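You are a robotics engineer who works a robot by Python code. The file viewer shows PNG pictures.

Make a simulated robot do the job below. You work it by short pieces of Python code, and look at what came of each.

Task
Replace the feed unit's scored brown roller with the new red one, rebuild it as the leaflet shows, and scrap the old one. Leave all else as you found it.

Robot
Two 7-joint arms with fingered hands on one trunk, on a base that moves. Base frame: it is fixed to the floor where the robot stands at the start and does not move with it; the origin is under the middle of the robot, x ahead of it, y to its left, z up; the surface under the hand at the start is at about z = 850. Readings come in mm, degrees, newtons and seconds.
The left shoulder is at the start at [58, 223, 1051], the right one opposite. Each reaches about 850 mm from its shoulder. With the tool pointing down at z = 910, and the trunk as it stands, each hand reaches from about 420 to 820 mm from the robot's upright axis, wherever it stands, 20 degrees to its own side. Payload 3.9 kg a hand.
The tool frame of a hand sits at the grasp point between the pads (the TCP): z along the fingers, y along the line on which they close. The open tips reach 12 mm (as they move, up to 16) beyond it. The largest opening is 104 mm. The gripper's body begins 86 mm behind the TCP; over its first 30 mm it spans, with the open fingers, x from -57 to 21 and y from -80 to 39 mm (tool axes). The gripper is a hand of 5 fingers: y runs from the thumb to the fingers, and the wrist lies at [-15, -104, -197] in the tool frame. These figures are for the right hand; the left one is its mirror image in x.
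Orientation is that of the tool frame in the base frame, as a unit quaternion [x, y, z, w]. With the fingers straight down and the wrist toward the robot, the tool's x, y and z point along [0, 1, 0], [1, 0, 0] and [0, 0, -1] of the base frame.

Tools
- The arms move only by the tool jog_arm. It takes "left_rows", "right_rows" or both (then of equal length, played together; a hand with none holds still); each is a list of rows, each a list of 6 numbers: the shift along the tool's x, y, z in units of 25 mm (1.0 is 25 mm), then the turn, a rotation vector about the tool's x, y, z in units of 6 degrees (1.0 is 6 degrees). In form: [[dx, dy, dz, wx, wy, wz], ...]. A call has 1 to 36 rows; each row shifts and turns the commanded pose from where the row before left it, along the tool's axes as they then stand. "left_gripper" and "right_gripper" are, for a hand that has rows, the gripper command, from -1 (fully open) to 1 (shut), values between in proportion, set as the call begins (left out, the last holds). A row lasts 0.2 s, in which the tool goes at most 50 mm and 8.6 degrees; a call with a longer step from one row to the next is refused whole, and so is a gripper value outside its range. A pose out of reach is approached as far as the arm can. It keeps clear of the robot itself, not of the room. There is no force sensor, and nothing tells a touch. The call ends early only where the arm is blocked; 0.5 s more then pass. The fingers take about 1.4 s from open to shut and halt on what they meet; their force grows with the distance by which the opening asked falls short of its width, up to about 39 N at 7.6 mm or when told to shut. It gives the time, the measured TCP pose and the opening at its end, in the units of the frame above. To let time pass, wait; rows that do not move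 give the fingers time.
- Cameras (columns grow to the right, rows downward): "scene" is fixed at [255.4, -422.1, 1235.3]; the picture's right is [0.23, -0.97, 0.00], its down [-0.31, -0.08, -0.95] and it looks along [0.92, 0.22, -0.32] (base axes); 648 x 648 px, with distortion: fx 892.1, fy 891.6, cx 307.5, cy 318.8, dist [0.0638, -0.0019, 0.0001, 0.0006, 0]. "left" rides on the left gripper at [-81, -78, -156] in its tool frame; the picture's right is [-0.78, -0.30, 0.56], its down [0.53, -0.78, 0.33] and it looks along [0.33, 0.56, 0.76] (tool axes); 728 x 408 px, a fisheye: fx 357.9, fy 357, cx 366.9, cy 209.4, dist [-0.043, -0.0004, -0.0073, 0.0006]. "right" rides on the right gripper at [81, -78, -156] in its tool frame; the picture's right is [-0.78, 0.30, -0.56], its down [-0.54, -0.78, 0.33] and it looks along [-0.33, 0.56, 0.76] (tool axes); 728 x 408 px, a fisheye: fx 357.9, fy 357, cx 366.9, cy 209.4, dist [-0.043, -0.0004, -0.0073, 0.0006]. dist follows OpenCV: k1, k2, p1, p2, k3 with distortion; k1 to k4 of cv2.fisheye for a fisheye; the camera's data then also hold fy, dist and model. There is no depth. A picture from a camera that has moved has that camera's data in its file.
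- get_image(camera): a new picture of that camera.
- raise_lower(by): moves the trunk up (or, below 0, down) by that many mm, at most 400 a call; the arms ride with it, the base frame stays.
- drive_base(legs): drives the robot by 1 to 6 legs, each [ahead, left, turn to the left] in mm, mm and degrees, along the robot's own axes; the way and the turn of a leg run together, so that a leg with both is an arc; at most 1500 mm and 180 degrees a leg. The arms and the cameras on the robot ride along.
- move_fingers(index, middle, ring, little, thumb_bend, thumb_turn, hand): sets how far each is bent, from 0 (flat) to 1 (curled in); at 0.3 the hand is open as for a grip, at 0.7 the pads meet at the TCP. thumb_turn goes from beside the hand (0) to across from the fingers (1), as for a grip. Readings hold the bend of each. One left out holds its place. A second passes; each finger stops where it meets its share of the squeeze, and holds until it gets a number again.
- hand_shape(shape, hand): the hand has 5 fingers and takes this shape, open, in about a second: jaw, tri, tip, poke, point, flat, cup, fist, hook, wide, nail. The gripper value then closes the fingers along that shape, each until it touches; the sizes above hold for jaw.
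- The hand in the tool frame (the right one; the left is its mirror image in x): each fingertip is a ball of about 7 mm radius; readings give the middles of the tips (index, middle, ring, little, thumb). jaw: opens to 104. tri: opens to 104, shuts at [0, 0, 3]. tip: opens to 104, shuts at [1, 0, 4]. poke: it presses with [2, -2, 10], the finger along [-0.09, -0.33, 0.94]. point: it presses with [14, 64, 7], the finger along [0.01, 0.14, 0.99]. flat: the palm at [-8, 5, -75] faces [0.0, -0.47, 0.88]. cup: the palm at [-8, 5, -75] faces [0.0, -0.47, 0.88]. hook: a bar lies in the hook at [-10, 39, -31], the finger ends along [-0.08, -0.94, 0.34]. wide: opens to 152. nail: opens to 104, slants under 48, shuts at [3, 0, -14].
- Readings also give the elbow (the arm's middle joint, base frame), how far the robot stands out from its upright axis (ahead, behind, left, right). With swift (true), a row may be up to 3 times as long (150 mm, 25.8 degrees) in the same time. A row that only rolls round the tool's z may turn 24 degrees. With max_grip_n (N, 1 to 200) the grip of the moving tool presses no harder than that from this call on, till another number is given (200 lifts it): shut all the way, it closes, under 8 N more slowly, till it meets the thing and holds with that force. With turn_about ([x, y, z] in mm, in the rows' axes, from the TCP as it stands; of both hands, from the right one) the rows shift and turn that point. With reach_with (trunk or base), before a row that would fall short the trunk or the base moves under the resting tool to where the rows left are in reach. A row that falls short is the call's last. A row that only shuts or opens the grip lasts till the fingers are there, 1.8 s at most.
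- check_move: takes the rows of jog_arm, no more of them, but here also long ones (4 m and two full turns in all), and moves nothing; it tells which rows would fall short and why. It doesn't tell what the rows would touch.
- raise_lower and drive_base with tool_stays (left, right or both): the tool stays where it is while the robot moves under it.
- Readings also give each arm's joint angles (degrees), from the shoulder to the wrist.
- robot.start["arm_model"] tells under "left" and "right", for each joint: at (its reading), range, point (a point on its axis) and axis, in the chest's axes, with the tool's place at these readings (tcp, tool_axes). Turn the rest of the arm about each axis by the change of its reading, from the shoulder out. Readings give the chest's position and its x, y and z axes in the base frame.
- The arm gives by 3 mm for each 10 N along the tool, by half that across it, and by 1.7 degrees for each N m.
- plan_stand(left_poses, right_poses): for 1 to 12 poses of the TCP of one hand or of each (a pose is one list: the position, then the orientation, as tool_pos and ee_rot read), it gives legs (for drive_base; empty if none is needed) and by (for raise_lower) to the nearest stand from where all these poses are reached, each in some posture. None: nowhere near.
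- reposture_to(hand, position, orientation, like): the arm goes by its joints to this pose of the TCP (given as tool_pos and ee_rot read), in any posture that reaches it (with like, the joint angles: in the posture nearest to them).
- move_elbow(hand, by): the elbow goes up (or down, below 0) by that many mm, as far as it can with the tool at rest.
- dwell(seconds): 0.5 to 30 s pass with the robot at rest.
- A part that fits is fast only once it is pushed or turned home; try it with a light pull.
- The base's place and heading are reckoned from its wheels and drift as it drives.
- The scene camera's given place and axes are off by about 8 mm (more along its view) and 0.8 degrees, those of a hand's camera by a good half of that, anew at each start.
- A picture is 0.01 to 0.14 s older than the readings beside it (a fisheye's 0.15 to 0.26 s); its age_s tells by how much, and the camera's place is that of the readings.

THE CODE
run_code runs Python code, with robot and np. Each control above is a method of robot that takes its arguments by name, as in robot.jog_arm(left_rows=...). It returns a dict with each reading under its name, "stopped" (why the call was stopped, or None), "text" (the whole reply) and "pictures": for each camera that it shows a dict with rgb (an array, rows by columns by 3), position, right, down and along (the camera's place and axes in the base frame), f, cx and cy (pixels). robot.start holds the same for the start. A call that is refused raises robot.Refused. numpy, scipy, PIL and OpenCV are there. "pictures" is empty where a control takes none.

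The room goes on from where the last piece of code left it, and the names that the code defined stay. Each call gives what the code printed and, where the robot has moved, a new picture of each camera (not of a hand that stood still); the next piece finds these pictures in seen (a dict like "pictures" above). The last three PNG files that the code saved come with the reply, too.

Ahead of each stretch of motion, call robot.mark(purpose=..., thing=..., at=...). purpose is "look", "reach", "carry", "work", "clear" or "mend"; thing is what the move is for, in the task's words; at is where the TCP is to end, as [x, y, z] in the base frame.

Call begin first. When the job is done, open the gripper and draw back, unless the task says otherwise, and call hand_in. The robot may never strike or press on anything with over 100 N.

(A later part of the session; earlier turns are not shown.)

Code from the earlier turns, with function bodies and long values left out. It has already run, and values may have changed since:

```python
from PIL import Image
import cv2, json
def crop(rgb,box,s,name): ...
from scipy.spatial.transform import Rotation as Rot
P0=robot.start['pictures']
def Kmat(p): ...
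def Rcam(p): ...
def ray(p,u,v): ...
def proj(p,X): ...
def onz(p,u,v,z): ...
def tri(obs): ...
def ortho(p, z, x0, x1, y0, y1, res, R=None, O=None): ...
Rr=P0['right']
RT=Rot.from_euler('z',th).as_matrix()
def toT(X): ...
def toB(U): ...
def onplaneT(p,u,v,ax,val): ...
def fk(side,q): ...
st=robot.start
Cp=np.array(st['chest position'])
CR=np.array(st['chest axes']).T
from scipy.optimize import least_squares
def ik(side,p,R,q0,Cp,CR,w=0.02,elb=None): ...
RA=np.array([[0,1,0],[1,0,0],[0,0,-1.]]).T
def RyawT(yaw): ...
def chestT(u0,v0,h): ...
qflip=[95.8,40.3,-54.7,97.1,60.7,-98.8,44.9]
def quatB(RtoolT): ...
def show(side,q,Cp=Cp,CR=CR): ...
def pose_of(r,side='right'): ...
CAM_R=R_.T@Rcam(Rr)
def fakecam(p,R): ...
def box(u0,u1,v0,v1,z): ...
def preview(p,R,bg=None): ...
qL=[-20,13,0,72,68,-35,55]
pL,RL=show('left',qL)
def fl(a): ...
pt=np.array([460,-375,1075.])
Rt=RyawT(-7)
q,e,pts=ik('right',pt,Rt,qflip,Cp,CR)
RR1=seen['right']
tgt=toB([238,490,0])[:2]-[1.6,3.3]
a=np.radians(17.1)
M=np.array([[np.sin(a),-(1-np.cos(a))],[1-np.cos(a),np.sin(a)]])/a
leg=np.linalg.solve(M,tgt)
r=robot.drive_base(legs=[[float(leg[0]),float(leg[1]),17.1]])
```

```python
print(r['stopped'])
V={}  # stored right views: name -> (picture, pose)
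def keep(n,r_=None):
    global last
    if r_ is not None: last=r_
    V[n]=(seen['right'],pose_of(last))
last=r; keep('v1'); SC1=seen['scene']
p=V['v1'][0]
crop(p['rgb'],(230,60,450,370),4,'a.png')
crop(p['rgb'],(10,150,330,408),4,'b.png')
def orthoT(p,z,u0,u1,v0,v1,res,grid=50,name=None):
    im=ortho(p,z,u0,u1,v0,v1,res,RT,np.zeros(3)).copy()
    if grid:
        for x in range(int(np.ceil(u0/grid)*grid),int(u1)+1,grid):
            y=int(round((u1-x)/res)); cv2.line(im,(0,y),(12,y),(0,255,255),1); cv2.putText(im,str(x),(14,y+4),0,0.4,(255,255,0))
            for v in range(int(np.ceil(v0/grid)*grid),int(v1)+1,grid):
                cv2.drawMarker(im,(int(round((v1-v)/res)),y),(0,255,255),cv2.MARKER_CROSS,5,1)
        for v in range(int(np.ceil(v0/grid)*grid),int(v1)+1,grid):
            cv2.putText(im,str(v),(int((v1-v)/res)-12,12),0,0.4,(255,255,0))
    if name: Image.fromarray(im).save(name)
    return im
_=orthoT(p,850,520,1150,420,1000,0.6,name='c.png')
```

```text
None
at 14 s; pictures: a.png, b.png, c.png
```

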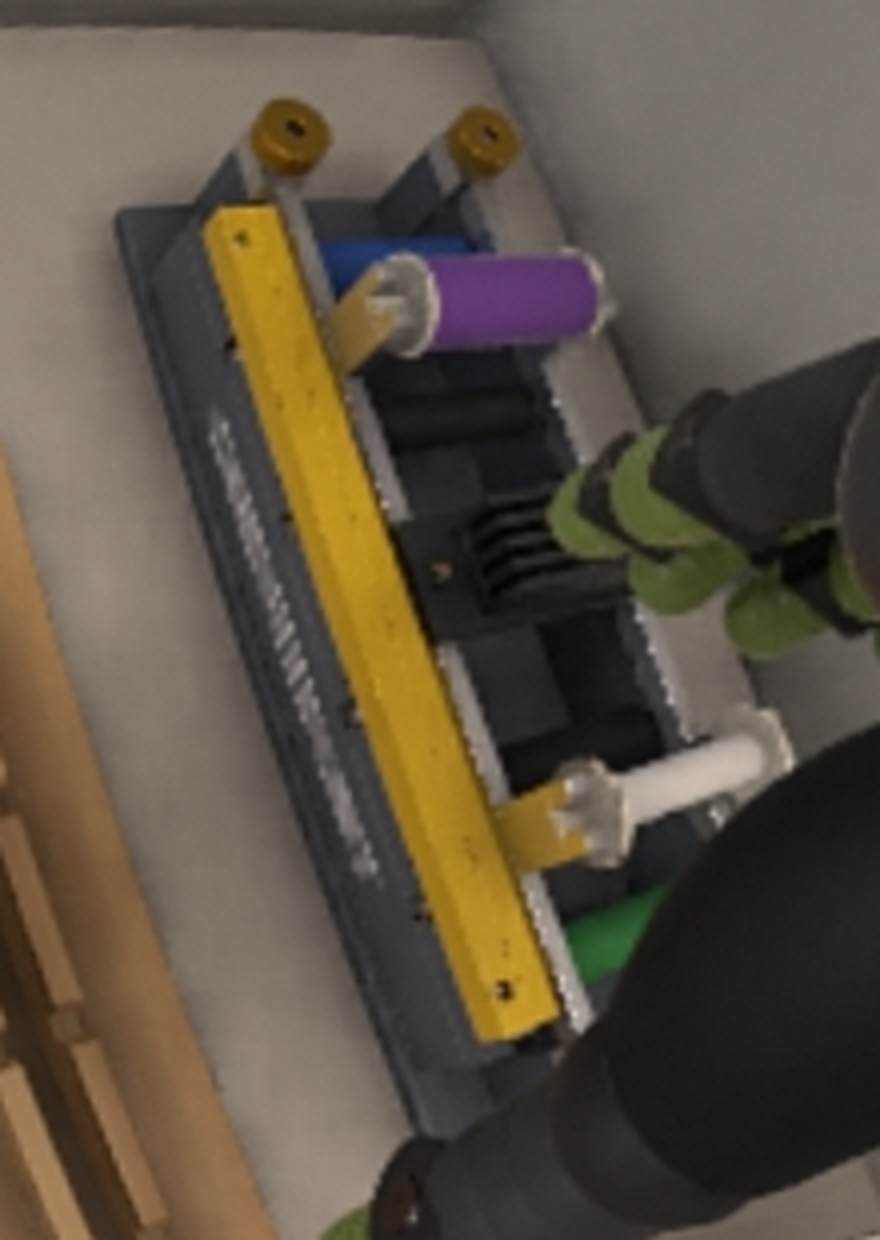

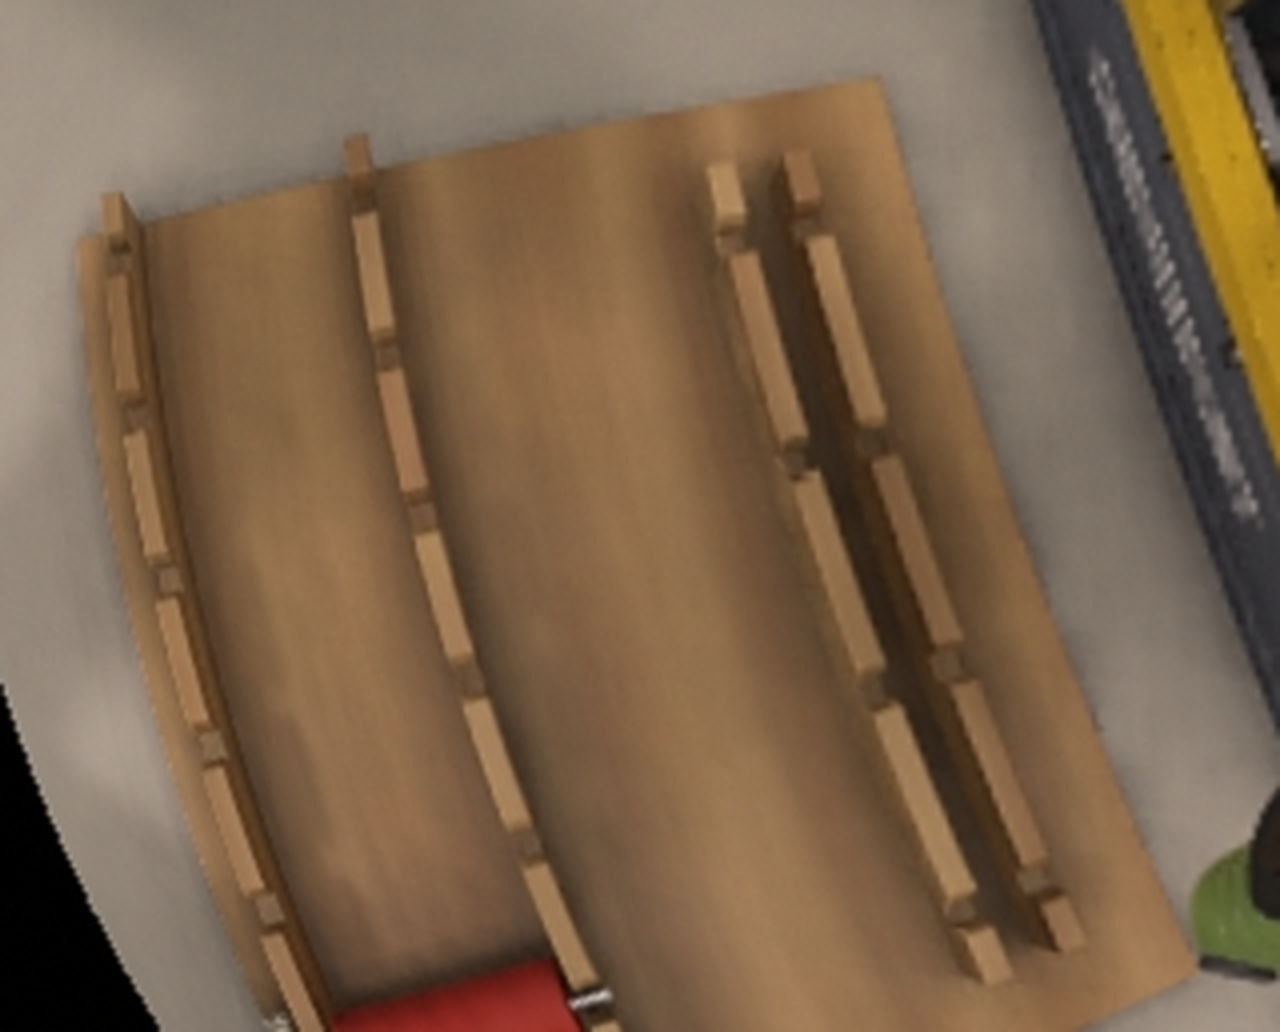

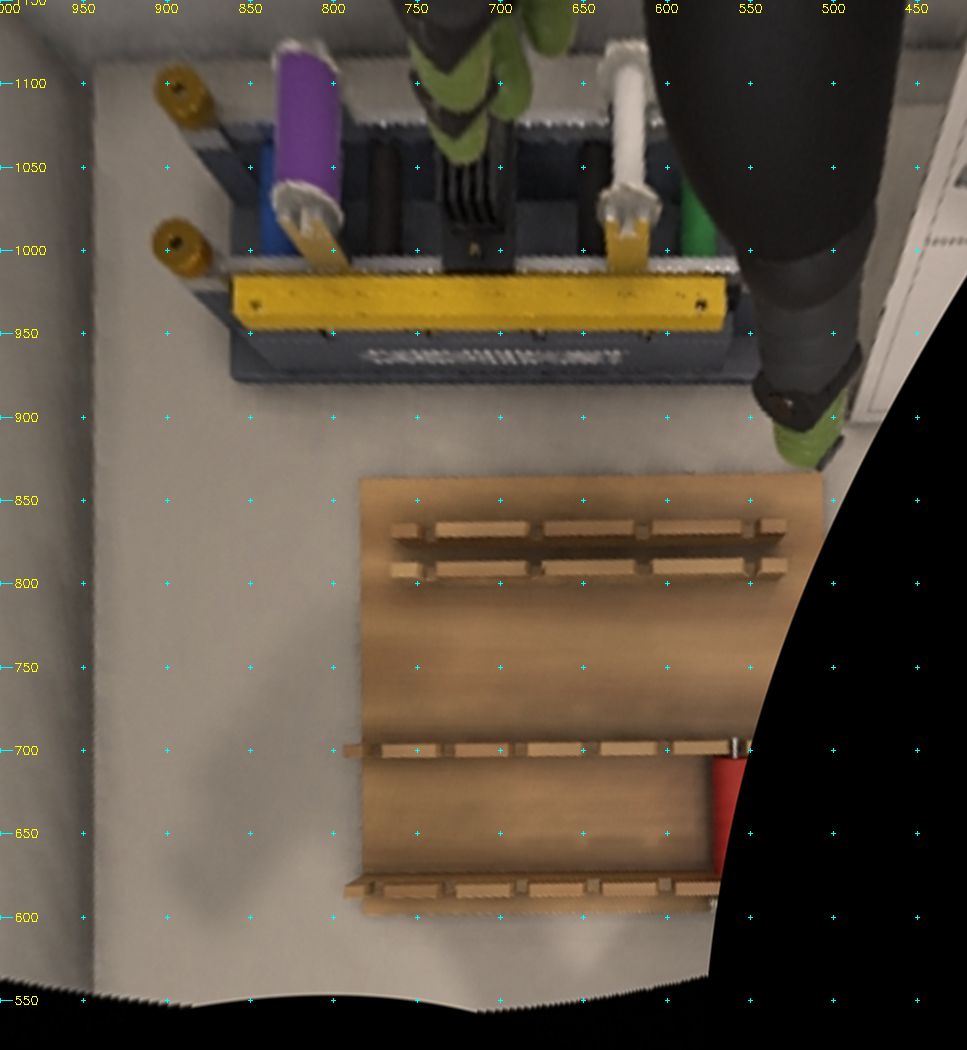

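```python
from scipy.spatial.transform import Slerp
def curT():
    p,R=pose_of(last); return toT(p),RT.T@R
def chest_now():
    return toT(last['chest position']),RT.T@np.array(last['chest axes']).T
def Rm(ax,deg): return Rot.from_euler(ax,deg,degrees=True).as_matrix()
def ori(yaw,roll=0,pitch=0):
    # roll: about u (negative leans the wrist to the left, +v); pitch: about v (negative leans the wrist to the robot)
    return Rm('y',pitch)@Rm('x',roll)@RyawT(yaw)
def make_path(wps,step=35,astep=6.5,blend=25,start=None,endstep=None,startstep=None):
    p0,R0=curT() if start is None else start
    P=[np.array(p0,float)]+[np.array(w[0],float) for w in wps]
    Rs=[R0]
    for w in wps: Rs.append(Rs[-1] if w[1] is None else w[1])
    Q=Rot.from_matrix(np.array(Rs)); n=len(P)
    L=[max(np.linalg.norm(P[i+1]-P[i]),np.degrees((Q[i].inv()*Q[i+1]).magnitude())*step/astep,1e-3) for i in range(n-1)]
    S=np.r_[0,np.cumsum(L)]; sl=Slerp(S,Q); P=np.array(P)
    def lin(s): return np.array([np.interp(s,S,P[:,k]) for k in range(3)])
    def pos(s):
        for i in range(1,n-1):
            b=min(blend,L[i-1]/2,L[i]/2)
            if b>0 and abs(s-S[i])<b:
                t=(s-S[i]+b)/(2*b); return (1-t)**2*lin(S[i]-b)+2*t*(1-t)*P[i]+t*t*lin(S[i]+b)
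        return lin(s)
    e0=startstep or step/3; e1=endstep or step/3
    ss=np.linspace(0,S[-1],600); acc=step/3
    v=np.minimum(step,np.minimum(np.sqrt(e0**2*0.5+2*acc*ss),np.sqrt(e1**2*0.5+2*acc*(S[-1]-ss))))
    T=np.r_[0,np.cumsum(np.diff(ss)/((v[1:]+v[:-1])/2))]; N=max(1,int(np.ceil(T[-1])))
    sk=np.clip(np.interp(np.arange(1,N+1)*T[-1]/N,T,ss),0,S[-1])
    return [(pos(s),sl(s).as_matrix()) for s in sk]
def rows_of(path,start=None):
    p,R=curT() if start is None else start; rows=[]
    for p2,R2 in path:
        rows.append(fl(np.r_[R.T@(p2-p)/25,np.degrees(Rot.from_matrix(R.T@R2).as_rotvec())/6])); p,R=p2,R2
    return rows
def status():
    p,R=curT(); e=Rot.from_matrix(R@RA.T).as_euler('zxy',degrees=True)
    print('t',last['t'],'TCP',p,'yaw/roll/pitch',e.round(2),'gap',last['right_finger_gap'],'stopped',last['stopped'])
    print('  q',last['right_joint angles'],'elbow',toT(last['right_elbow']),'chest',toT(last['chest position']))
    print('  tips',last['right_fingertips'],last['right_bend'])
def grip_val(gap): return float(np.clip(1-2*gap/104,-1,1))
def go(wps,gap=None,force=None,name=None,quiet=False,**kw):
    global last
    path=make_path(wps,**kw); rows=rows_of(path)
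    assert len(rows)<=36,len(rows)
    a={}
    if gap is not None: a['right_gripper']=grip_val(gap)
    if force is not None: a['max_grip_n']=force
    last=robot.jog_arm(right_rows=rows,**a)
    if name: V[name]=(last['pictures']['right'],pose_of(last)); SV[name]=last['pictures'].get('scene')
    if not quiet or last['stopped']: status()
    return last
SV={}
def chk(wps,**kw):
    rows=rows_of(make_path(wps,**kw)); r=robot.check_move(right_rows=rows); print(len(rows),'rows:',r['text'])
def mark(purpose,thing,atT): robot.mark(purpose=purpose,thing=thing,at=fl(toB(atT)))
def preview(p,R):
    c=fakecam(p,R); im=V['v1'][0]['rgb'].copy()
    for b,col in [(box(930,1050,548,858,910),(255,255,0)),(box(603,865,507,783,850),(0,255,255)),(box(534,1112,400,943,850),(255,0,255))]:
        cv2.polylines(im,[proj(c,b).astype(np.int32)],False,col,2)
    return im
ims=[preview(p,ori(y)) for p,y in [([900,590,1060],65),([920,540,1080],70),([940,560,1050],80),([985,625,1010],90)]]
Image.fromarray(np.vstack([np.hstack(ims[:2]),np.hstack(ims[2:])])).save('a.png')
status()
```

```text
t 14.2 TCP [ 839.3  618.9 1074.5] yaw/roll/pitch [44.5 -0.1  0.1] gap 103.6 stopped None
  q [97.2, 67.5, -41.5, 108.2, 76.4, -107.5, 37.8] elbow [ 789.6  321.8 1057.6] chest [ 271.8  507.4 1056.9]
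  tips [[6.2, 57.4, 3.0], [-11.4, 58.8, 4.5], [-27.2, 58.1, 0.0], [-43.0, 56.8, -18.6], [-0.3, -59.0, 2.2]] [0.3, 0.3, 0.3, 0.3, 0.3, 0.97]
at 14 s; pictures: a.png
```

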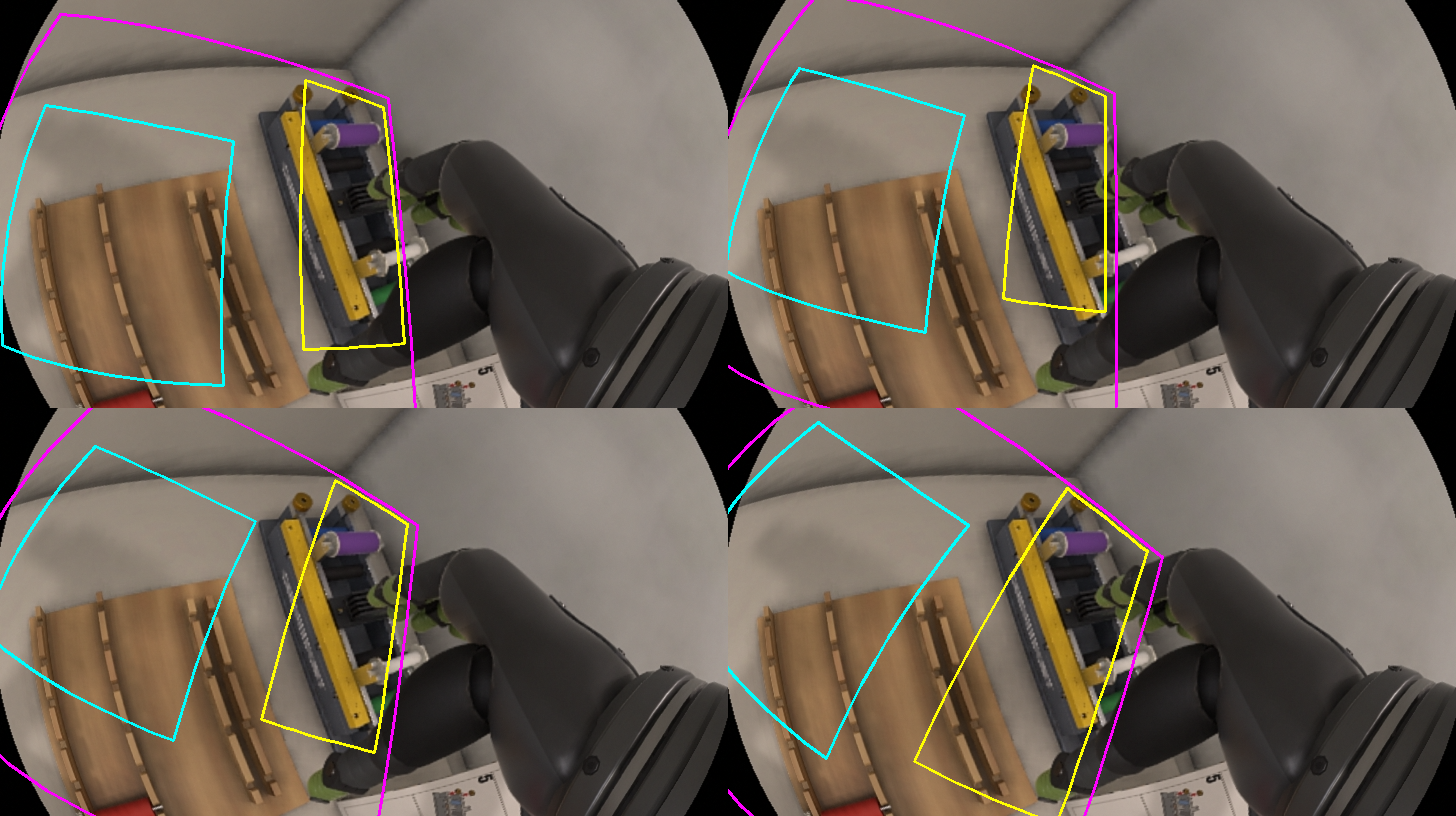

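```python
mark('reach','white spool',[935,575,1055])
last=robot.hand_shape(shape='tri',hand='right'); status()
go([([935,575,1055],ori(72))],gap=70,name='v2')
crop(V['v2'][0]['rgb'],(200,50,440,370),4,'a.png')
```

```text
t 15.1 TCP [ 839.1  618.5 1074.7] yaw/roll/pitch [44.5 -0.1  0.1] gap 101.9 stopped None
  q [97.3, 67.5, -41.4, 108.3, 76.4, -107.5, 37.8] elbow [ 789.6  321.8 1057.6] chest [ 271.7  507.  1056.9]
  tips [[8.7, 57.3, 2.9], [-8.7, 58.8, 3.3], [-23.9, -6.7, -51.6], [-36.5, -9.3, -57.5], [-0.3, -59.0, 2.2]] [0.31, 0.3, 0.93, 0.93, 0.3, 0.97]
Traceback (most recent call last):
  File "code14", line 4, in <module>
    go([([935,575,1055],ori(72))],gap=70,name='v2')
    ~~^^^^^^^^^^^^^^^^^^^^^^^^^^^^^^^^^^^^^^^^^^^^^
  File "code13", line 51, in go
    if name: V[name]=(last['pictures']['right'],pose_of(last)); SV[name]=last['pictures'].get('scene')
                      ~~~~~~~~~~~~~~~~^^^^^^^^^
KeyError: 'right'
at 17 s; pictures: scene, right
```

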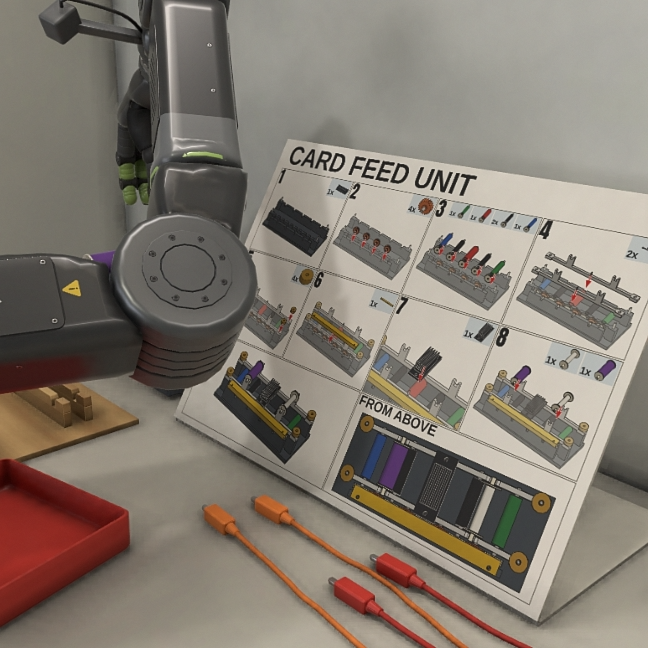

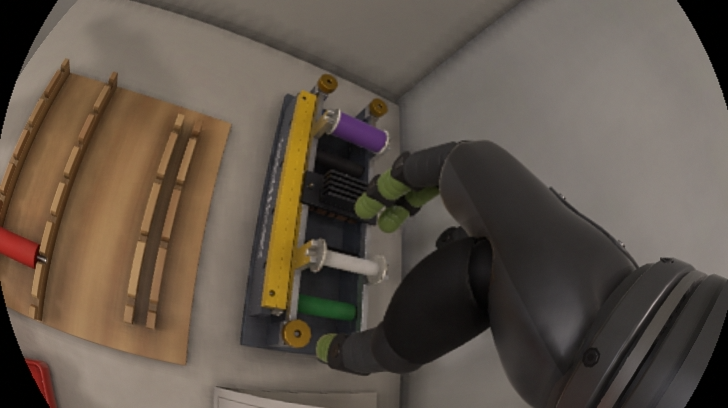

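```python
def snap(name):
    g=robot.get_image(camera='right'); V[name]=(g['pictures']['right'],pose_of(last)); return V[name][0]
def go(wps,gap=None,force=None,name=None,quiet=False,**kw):
    global last
    path=make_path(wps,**kw); rows=rows_of(path)
    assert len(rows)<=36,len(rows)
    a={}
    if gap is not None: a['right_gripper']=grip_val(gap)
    if force is not None: a['max_grip_n']=force
    last=robot.jog_arm(right_rows=rows,**a)
    if name: snap(name)
    if not quiet or last['stopped']: status()
    return last
keep('v2'); status(); TIPS={'v2':np.array(last['right_fingertips'])}
def zoom(name,box,s,fn=None,pts=None,gamma=1.0):
    p=V[name][0] if isinstance(name,str) else name
    x0,y0,x1,y1=box
    M=np.array([[s,0,-x0*s],[0,s,-y0*s]],float)   # pixel centre (x,y) -> ((x-x0)*s,(y-y0)*s)
    im=cv2.warpAffine(p['rgb'],M,(int((x1-x0)*s),int((y1-y0)*s)),flags=cv2.INTER_CUBIC)
    if gamma!=1: im=(255*(im/255.)**gamma).astype(np.uint8)
    im=np.ascontiguousarray(im)
    stp=10 if s>=6 else 20
    for x in range((x0//stp+1)*stp,x1,stp):
        cv2.line(im,(int((x-x0)*s),0),(int((x-x0)*s),6),(0,255,255)); cv2.putText(im,str(x),(int((x-x0)*s)-12,18),0,0.4,(0,255,255))
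    for y in range((y0//stp+1)*stp,y1,stp):
        cv2.line(im,(0,int((y-y0)*s)),(6,int((y-y0)*s)),(0,255,255)); cv2.putText(im,str(y),(8,int((y-y0)*s)+4),0,0.4,(0,255,255))
    if pts is not None:
        for u,v in pts: cv2.drawMarker(im,(int(round((u-x0)*s)),int(round((v-y0)*s))),(255,0,0),cv2.MARKER_CROSS,7,1)
    if fn: Image.fromarray(im).save(fn)
    return im
zoom('v2',(260,60,410,220),7,'a.png',gamma=0.7);zoom('v2',(235,210,405,370),7,'b.png',gamma=0.7)
print(V['v2'][0]['position'],V['v2'][0]['age_s'])
```

```text
t 16.9 TCP [ 935.6  574.8 1052.8] yaw/roll/pitch [72.1 -0.1 -0. ] gap 71.2 stopped None
  q [90.2, 72.6, -37.3, 84.3, 89.1, -96.8, -10.3] elbow [ 780.2  292.3 1046.3] chest [ 271.9  506.8 1056.9]
  tips [[9.2, 41.3, 4.1], [-9.0, 42.3, 4.5], [-25.0, -6.1, -54.8], [-36.5, -7.7, -60.9], [0.4, -43.0, 3.1]] [0.43, 0.43, 0.95, 0.96, 0.42, 0.99]
[ 983.5  -45.5 1208.8] 0.222
at 17 s; pictures: a.png, b.png
```

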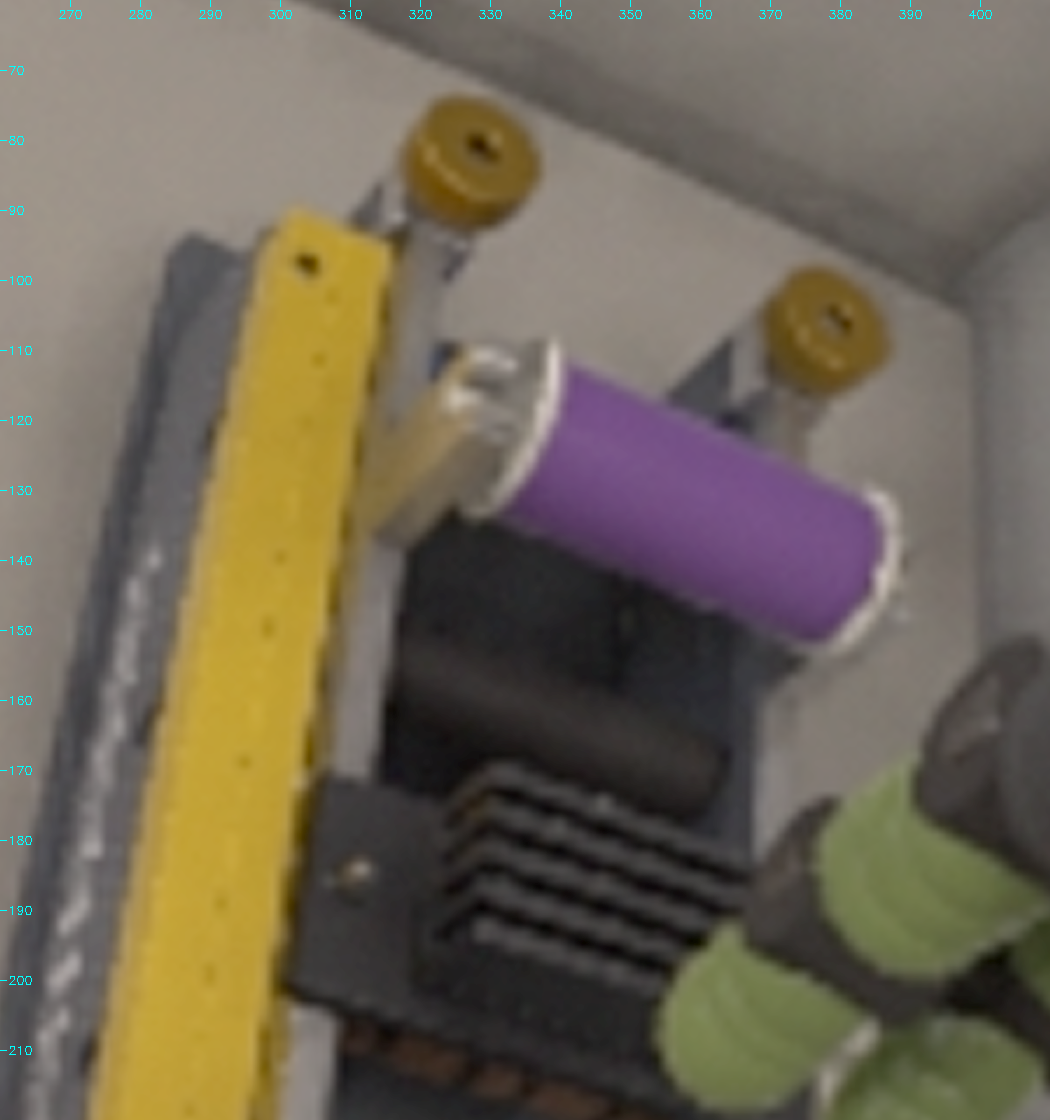

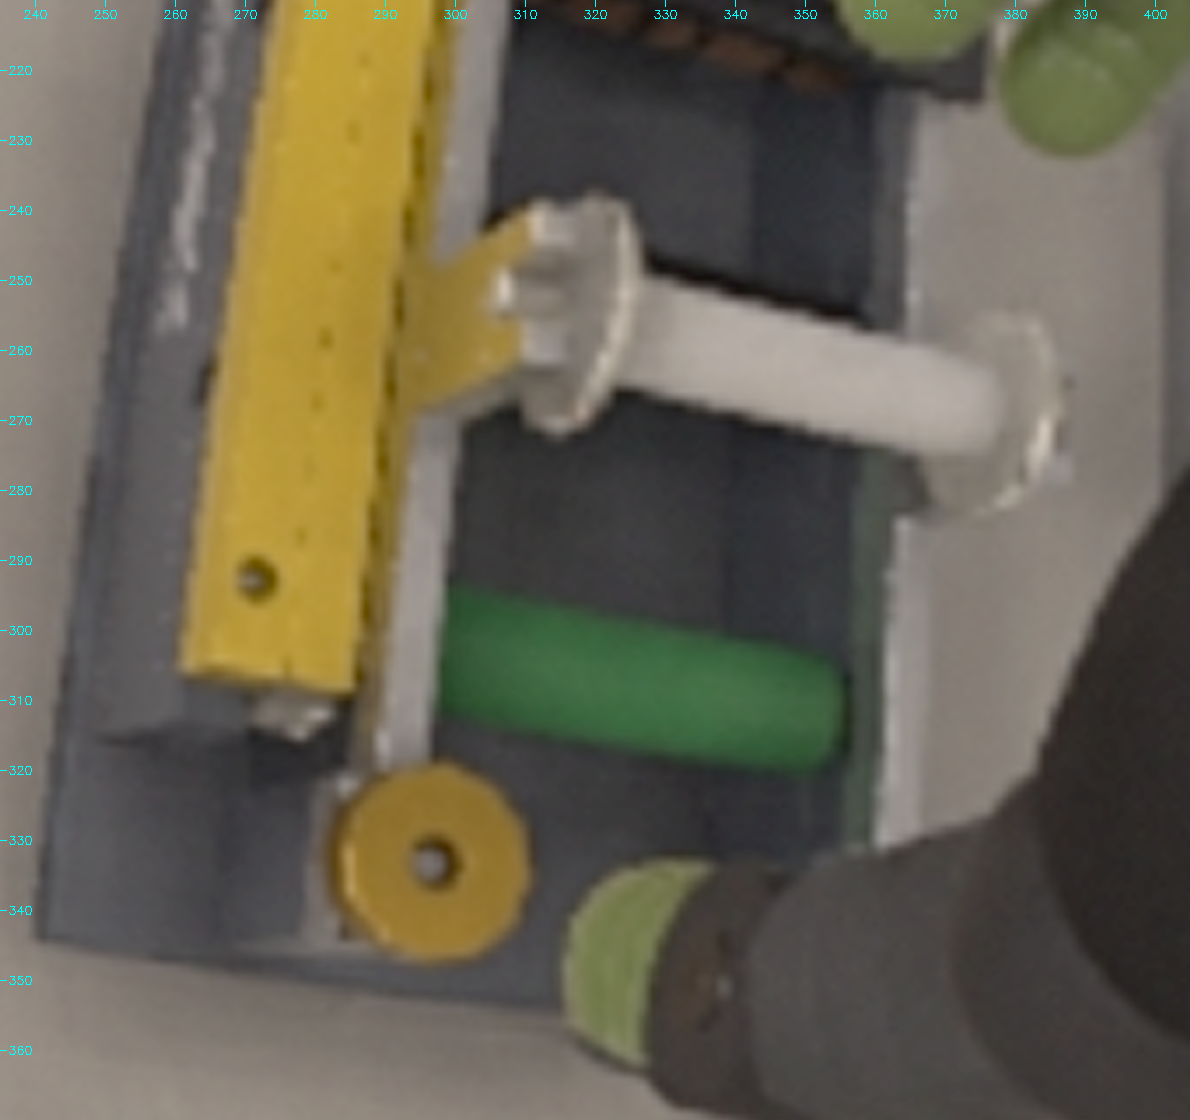

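```python
g=robot.get_image(camera='right'); print(g['text']); print(g.keys())
zoom('v1',(250,70,400,220),7,'a.png',gamma=0.7);zoom('v1',(290,215,440,350),7,'b.png',gamma=0.7)
zoom('v2',(0,50,250,370),4,'c.png',gamma=0.8)
```

```text
taken
dict_keys(['stopped', 'text', 'taken', 'pictures'])
at 17 s; pictures: a.png, b.png, c.png
```

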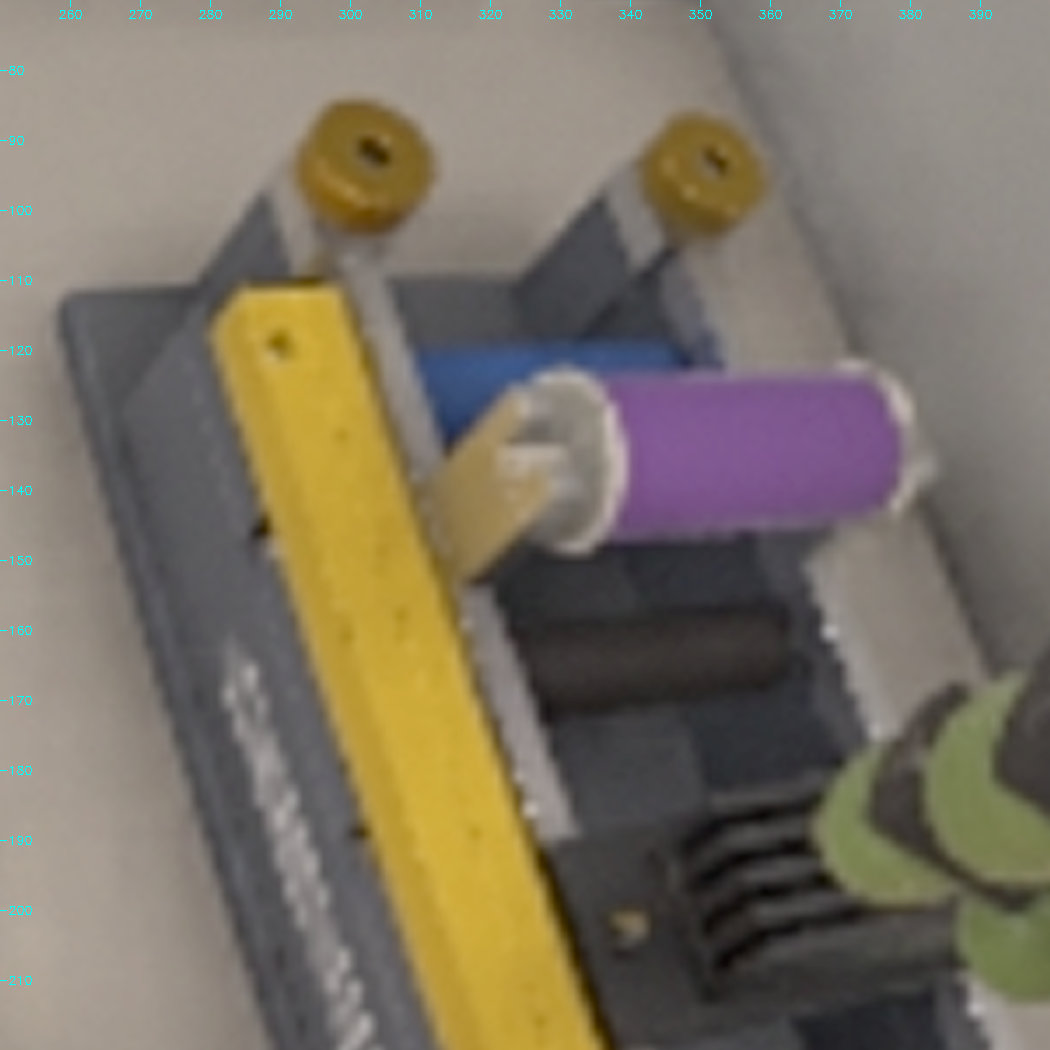

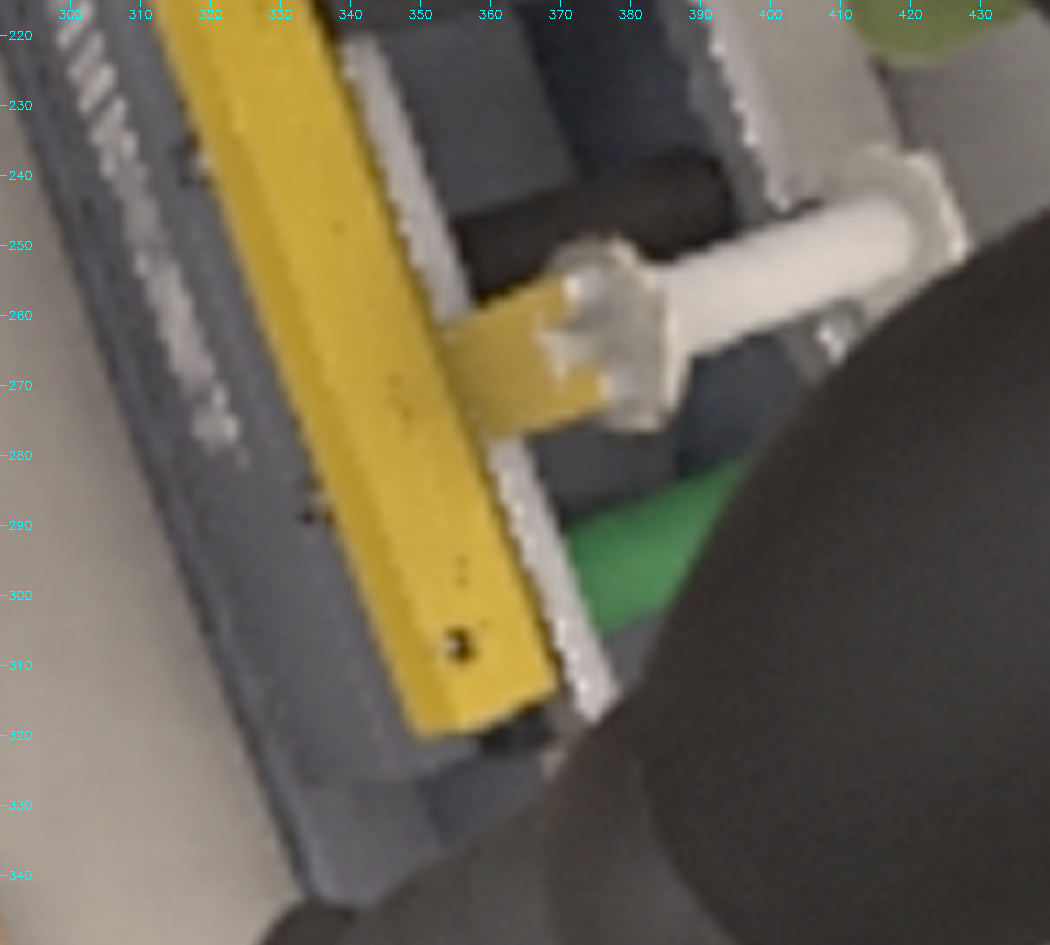

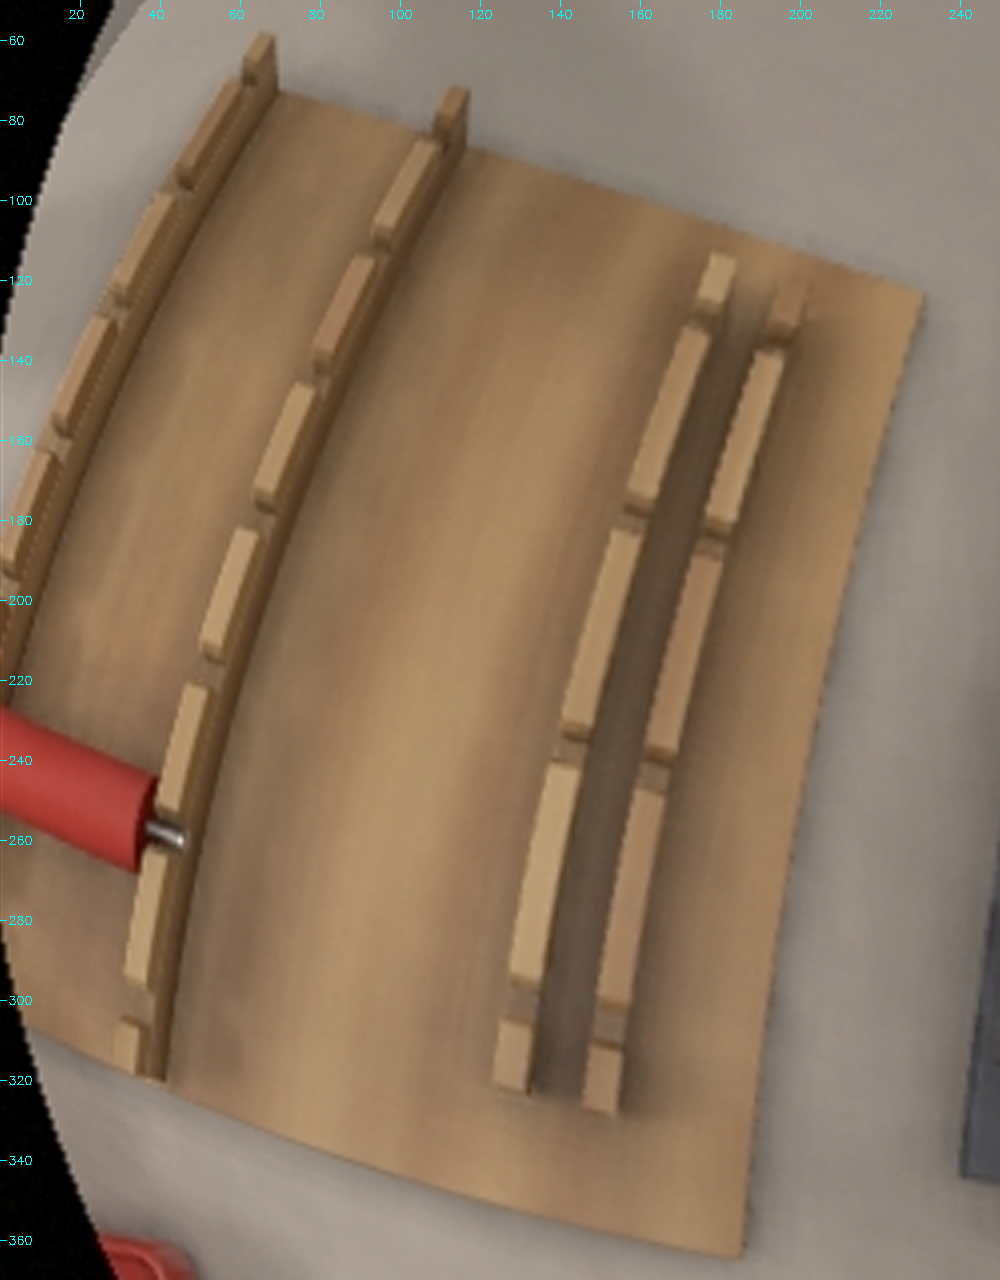

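```python
for n,(p,(tp,tR)) in V.items():
    print(n,(tR.T@(p['position']-tp)).round(2),np.degrees(Rot.from_matrix(CAM_R.T@tR.T@Rcam(p)).as_rotvec()).round(3))
print(last['right_ee_rot'],last['right_tool_pos'],g['pictures']['right']['position'],g['pictures']['right']['right'].round(5).tolist(),V['v2'][0]['right'].tolist())
OBS={
'nutFL':{'v1':(303.0,91.6),'v2':(328.4,80.9)},
'nutBL':{'v1':(351.6,92.9),'v2':(379.4,105.4)},
'gholeL':{'v1':(289.9,119.1),'v2':(303.7,97.7)},
'gholeR':{'v1':(355.4,307.3),'v2':(271.6,292.9)},
'pinF':{'v1':(340.6,201.7),'v2':(311.3,184.1)},
'baseFL':{'v1':(259.7,112.6),'v2':(286.7,93.4)},
'gBR':{'v1':(369.4,313.6),'v2':(285.4,308.9)},
'gFR':{'v1':(354.6,320),'v2':(262.9,305.7)},
'rackBL':{'v1':(229.8,168.8),'v2':(231.0,123.5)},
'rackBR':{'v1':(309,392),'v2':(185.5,364.5)},
}
for k,o in OBS.items():
    X,e=tri([(V[n][0],*uv) for n,uv in o.items()]); print(k,toT(X),e)
def tipsuv(name,tips,cam=None):
    p,(tp,tR)=V[name]; p=cam or p
    return proj(p,np.array(tips)@tR.T+tp)
TIPS['v1']=np.array([[6.2, 57.4, 3.0], [-11.4, 58.8, 4.5], [-27.2, 58.1, 0.0], [-43.0, 56.8, -18.6], [-0.3, -59.0, 2.2]])
a=zoom('v1',(340,150,440,240),6,pts=tipsuv('v1',TIPS['v1'])); b=zoom('v1',(280,318,380,408),6,pts=tipsuv('v1',TIPS['v1']))
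c=zoom('v2',(340,160,440,250),6,pts=tipsuv('v2',TIPS['v2'])); d=zoom('v2',(280,300,380,390),6,pts=tipsuv('v2',TIPS['v2']))
Image.fromarray(np.vstack([np.hstack([a,b]),np.hstack([c,d])])).save('a.png')
```

```text
v1 [  80.8  -77.9 -155. ] [ 0.2 -0.2  0.1]
v2 [  82.6  -79.  -155.9] [ 0.2 -0.   0.1]
[0.445, 0.896, -0.001, 0.0] [1096.2, -63.9, 1052.8] [ 983.5  -45.5 1208.8] [0.7055, -0.4378, 0.5573] [0.7055, -0.4378, 0.5573]
nutFL [955.7 847.4 915.2] [array([-0.3,  0.4]), array([ 0.5, -0.2])]
nutBL [1034.7  848.4  912.7] [array([-0.1,  0.1]), array([ 0.2, -0.1])]
gholeL [932.4 814.5 903.9] [array([-0.4,  0.5]), array([ 0.6, -0.3])]
gholeR [932.8 584.8 902.4] [array([-0.5,  0.9]), array([ 1. , -0.7])]
pinF [955.5 699.9 912.5] [array([-0.6,  0.8]), array([ 1. , -0.6])]
baseFL [923.8 860.  850.4] [array([-0.1,  0.2]), array([ 0.2, -0.1])]
gBR [947.6 572.2 902. ] [array([-0.3,  0.5]), array([ 0.7, -0.4])]
gFR [926.5 572.  901.4] [array([-0.6,  1.2]), array([ 1.3, -0.9])]
rackBL [864.5 785.3 844.9] [array([-0.6,  0.9]), array([ 0.9, -0.5])]
rackBR [868.6 503.8 841.3] [array([-0.3,  1.2]), array([ 1.1, -0.9])]
at 17 s; pictures: a.png
```

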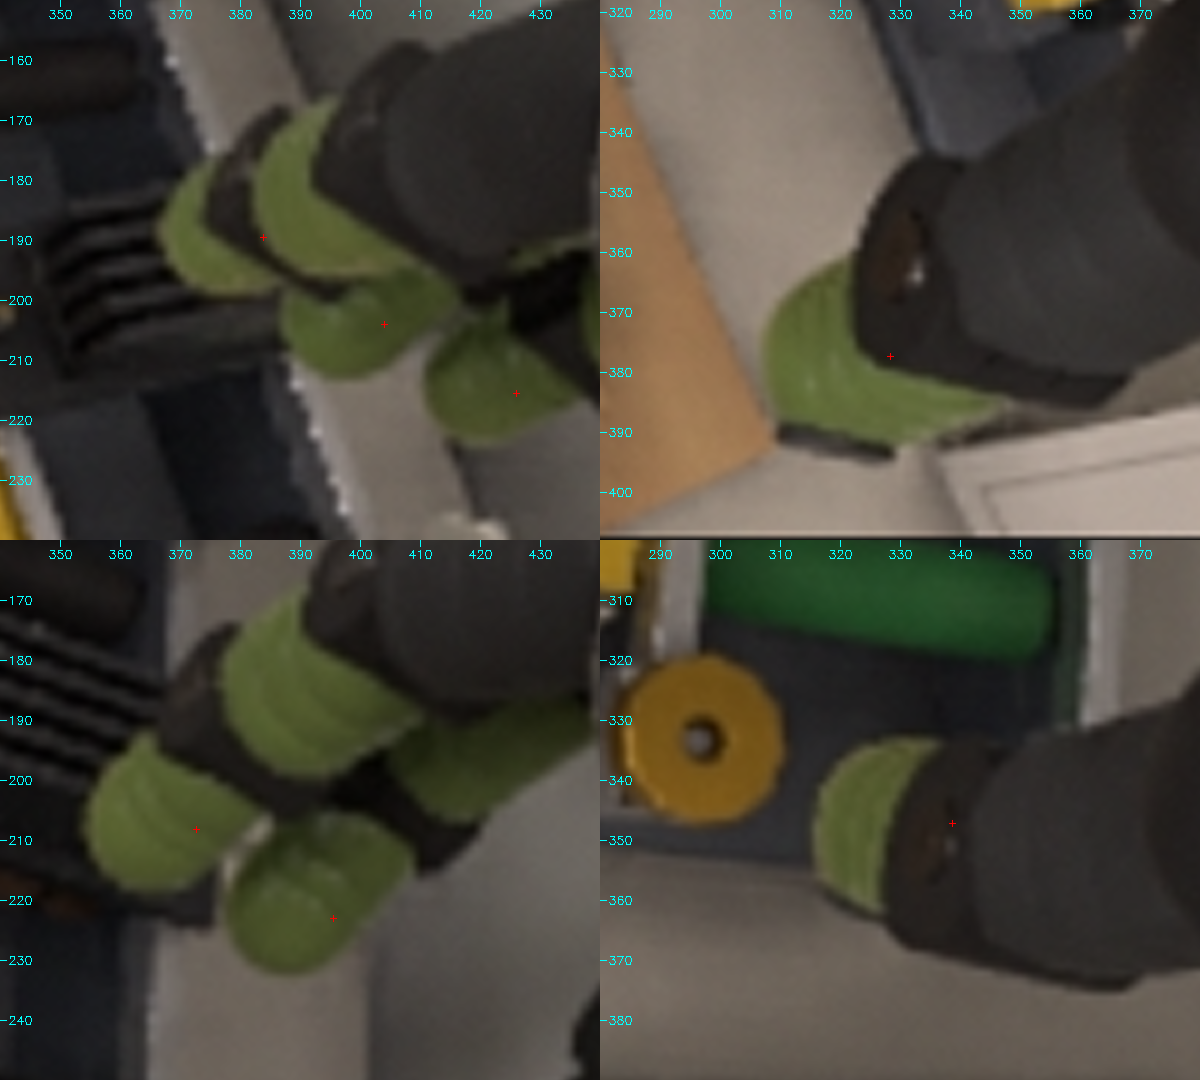

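```python
np.set_printoptions(precision=2,suppress=True,linewidth=150)
MV=[(P0['right'],pose_of(st))]
def mount():
    Ls=MV+list(V.values())
    T=np.array([tR.T@(p['position']-tp) for p,(tp,tR) in Ls]); Rr_=Rot.from_matrix(np.array([tR.T@Rcam(p) for p,(tp,tR) in Ls])).mean().as_matrix()
    return T,Rr_
M0T=np.array([81,-78,-156.]); M0R=mount()[1]
TOBS=[(TIPS['v2'][0],(365.6,207.2)),(TIPS['v2'][1],(388.2,221.4)),(TIPS['v2'][4],(330.2,347.5)),
      (TIPS['v1'][0],(377.5,188)),(TIPS['v1'][1],(397.3,202.2)),(TIPS['v1'][2],(421,213.2)),(TIPS['v1'][4],(321.7,376.5))]
def camfrom(pos,R,base=None):
    c=dict(base or Rr); c['position']=pos; c['right'],c['down'],c['along']=R.T; return c
HE=np.zeros(6); DV={}
def camT(name,he=None,dv=None):
    he=HE if he is None else he
    p=V[name][0]; R=Rot.from_matrix(RT.T@Rcam(p)).as_matrix(); pos=toT(p['position'])
    dv=DV.get(name,np.zeros(6)) if dv is None else dv
    return camfrom(pos+R@he[:3]+dv[:3],Rot.from_rotvec(np.radians(dv[3:])).as_matrix()@R@Rot.from_rotvec(np.radians(he[3:])).as_matrix(),p)
def camTool(he=None):
    he=HE if he is None else he
    return camfrom(M0T+M0R@he[:3],M0R@Rot.from_rotvec(np.radians(he[3:])).as_matrix())
def tcpT(name):
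    p=V[name][0]; R=Rot.from_matrix(RT.T@Rcam(p)@M0R.T).as_matrix(); return toT(p['position'])-R@M0T,R
PT={}
def BA(spos=0.3,srot=0.05,stip=1.2,extra=None,verbose=True):
    global HE
    keys=[k for k in OBS if len(OBS[k])>=2]; views=sorted({n for k in keys for n in OBS[k]})
    X0=[tri([(camT(n),*uv) for n,uv in OBS[k].items()])[0] for k in keys]
    idx={n:[i for i,k in enumerate(keys) if n in OBS[k]] for n in views}
    uvs={n:np.array([OBS[keys[i]][n] for i in idx[n]]) for n in views}
    def f(x,ret=False):
        he=x[:6]; dv=x[6:6+6*len(views)].reshape(-1,6); X=x[6+6*len(views):].reshape(-1,3); r=[he[:3]/3.5,he[3:]/0.4]; e={}
        for j,n in enumerate(views):
            d=proj(camT(n,he,dv[j]),X[idx[n]])-uvs[n]; e[n]=d; r+= [d.ravel()/0.4,dv[j,:3]/spos,dv[j,3:]/srot]
        d=proj(camTool(he),np.array([t for t,_ in TOBS]))-np.array([u for _,u in TOBS]); r.append(d.ravel()/stip); e['tips']=d
        if extra: r.append(np.array(extra(dict(zip(keys,X)))))
        return e if ret else np.concatenate(r)
    s=least_squares(f,np.r_[HE,np.zeros(6*len(views)),np.ravel(X0)],loss='soft_l1',f_scale=2)
    x=s.x; HE=x[:6].copy()
    for j,n in enumerate(views): DV[n]=x[6+6*j:12+6*j].copy()
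    X=x[6+6*len(views):].reshape(-1,3); PT.update(dict(zip(keys,X)))
    if verbose:
        sd=np.sqrt(np.diag(np.linalg.inv(s.jac.T@s.jac)))
        print('HE',HE,'sd',sd[:6],'cost',round(s.cost,1)); e=f(x,True)
        for n in views: print(n,'dv',DV[n],'rms',np.sqrt((e[n]**2).mean()).round(2),'worst',keys[idx[n][np.abs(e[n]).max(1).argmax()]],np.abs(e[n]).max().round(1))
        print('tips',e['tips'].round(1).tolist())
        for i,k in enumerate(keys): print(k,X[i],sd[6+6*len(views)+3*i:][:3].round(1),len(OBS[k]))
OBS['waxle']={'v1':(367.5,264.5),'v2':(306.5,251.5)}
OBS['paxle']={'v1':(321.8,135.3),'v2':(324.3,116.3)}
BA()
```

```text
HE [ 1.67 -0.15  1.76 -0.28  0.36  0.16] sd [1.07 1.24 1.12 0.31 0.29 0.27] cost 9.8
v1 dv [-0.03 -0.07  0.16  0.   -0.01 -0.01] rms 0.24 worst gFR 0.5
v2 dv [ 0.03  0.07 -0.16 -0.01  0.    0.01] rms 0.21 worst paxle 0.4
tips [[-0.4, -1.0], [0.3, -0.3], [-0.1, -0.3], [0.2, -0.0], [0.7, 0.3], [-0.8, 0.9], [-0.0, 0.3]]
nutFL [959.7  843.32 917.69] [1.6 2.1 3. ] 2
nutBL [1037.51  843.32  916.2 ] [2.1 2.3 3.3] 2
gholeL [936.39 810.87 906.52] [1.4 1.8 2.9] 2
gholeR [934.48 583.17 907.11] [1.2 1.  2.5] 2
pinF [957.9  696.78 916.28] [1.3 1.2 2.5] 2
baseFL [928.41 855.98 853.28] [1.7 2.5 3.9] 2
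gBR [948.88 570.72 907.04] [1.3 1.  2.7] 2
gFR [928.13 570.49 906.1 ] [1.2 1.  2.5] 2
rackBL [869.2  782.51 847.49] [1.4 1.8 3.5] 2
rackBR [870.92 503.49 845.93] [1.4 1.6 3.1] 2
waxle [955.87 622.43 926.47] [1.2 1.  2.4] 2
paxle [955.41 773.95 930.26] [1.4 1.6 2.5] 2
at 17 s; pictures: none, as the robot has not moved
```

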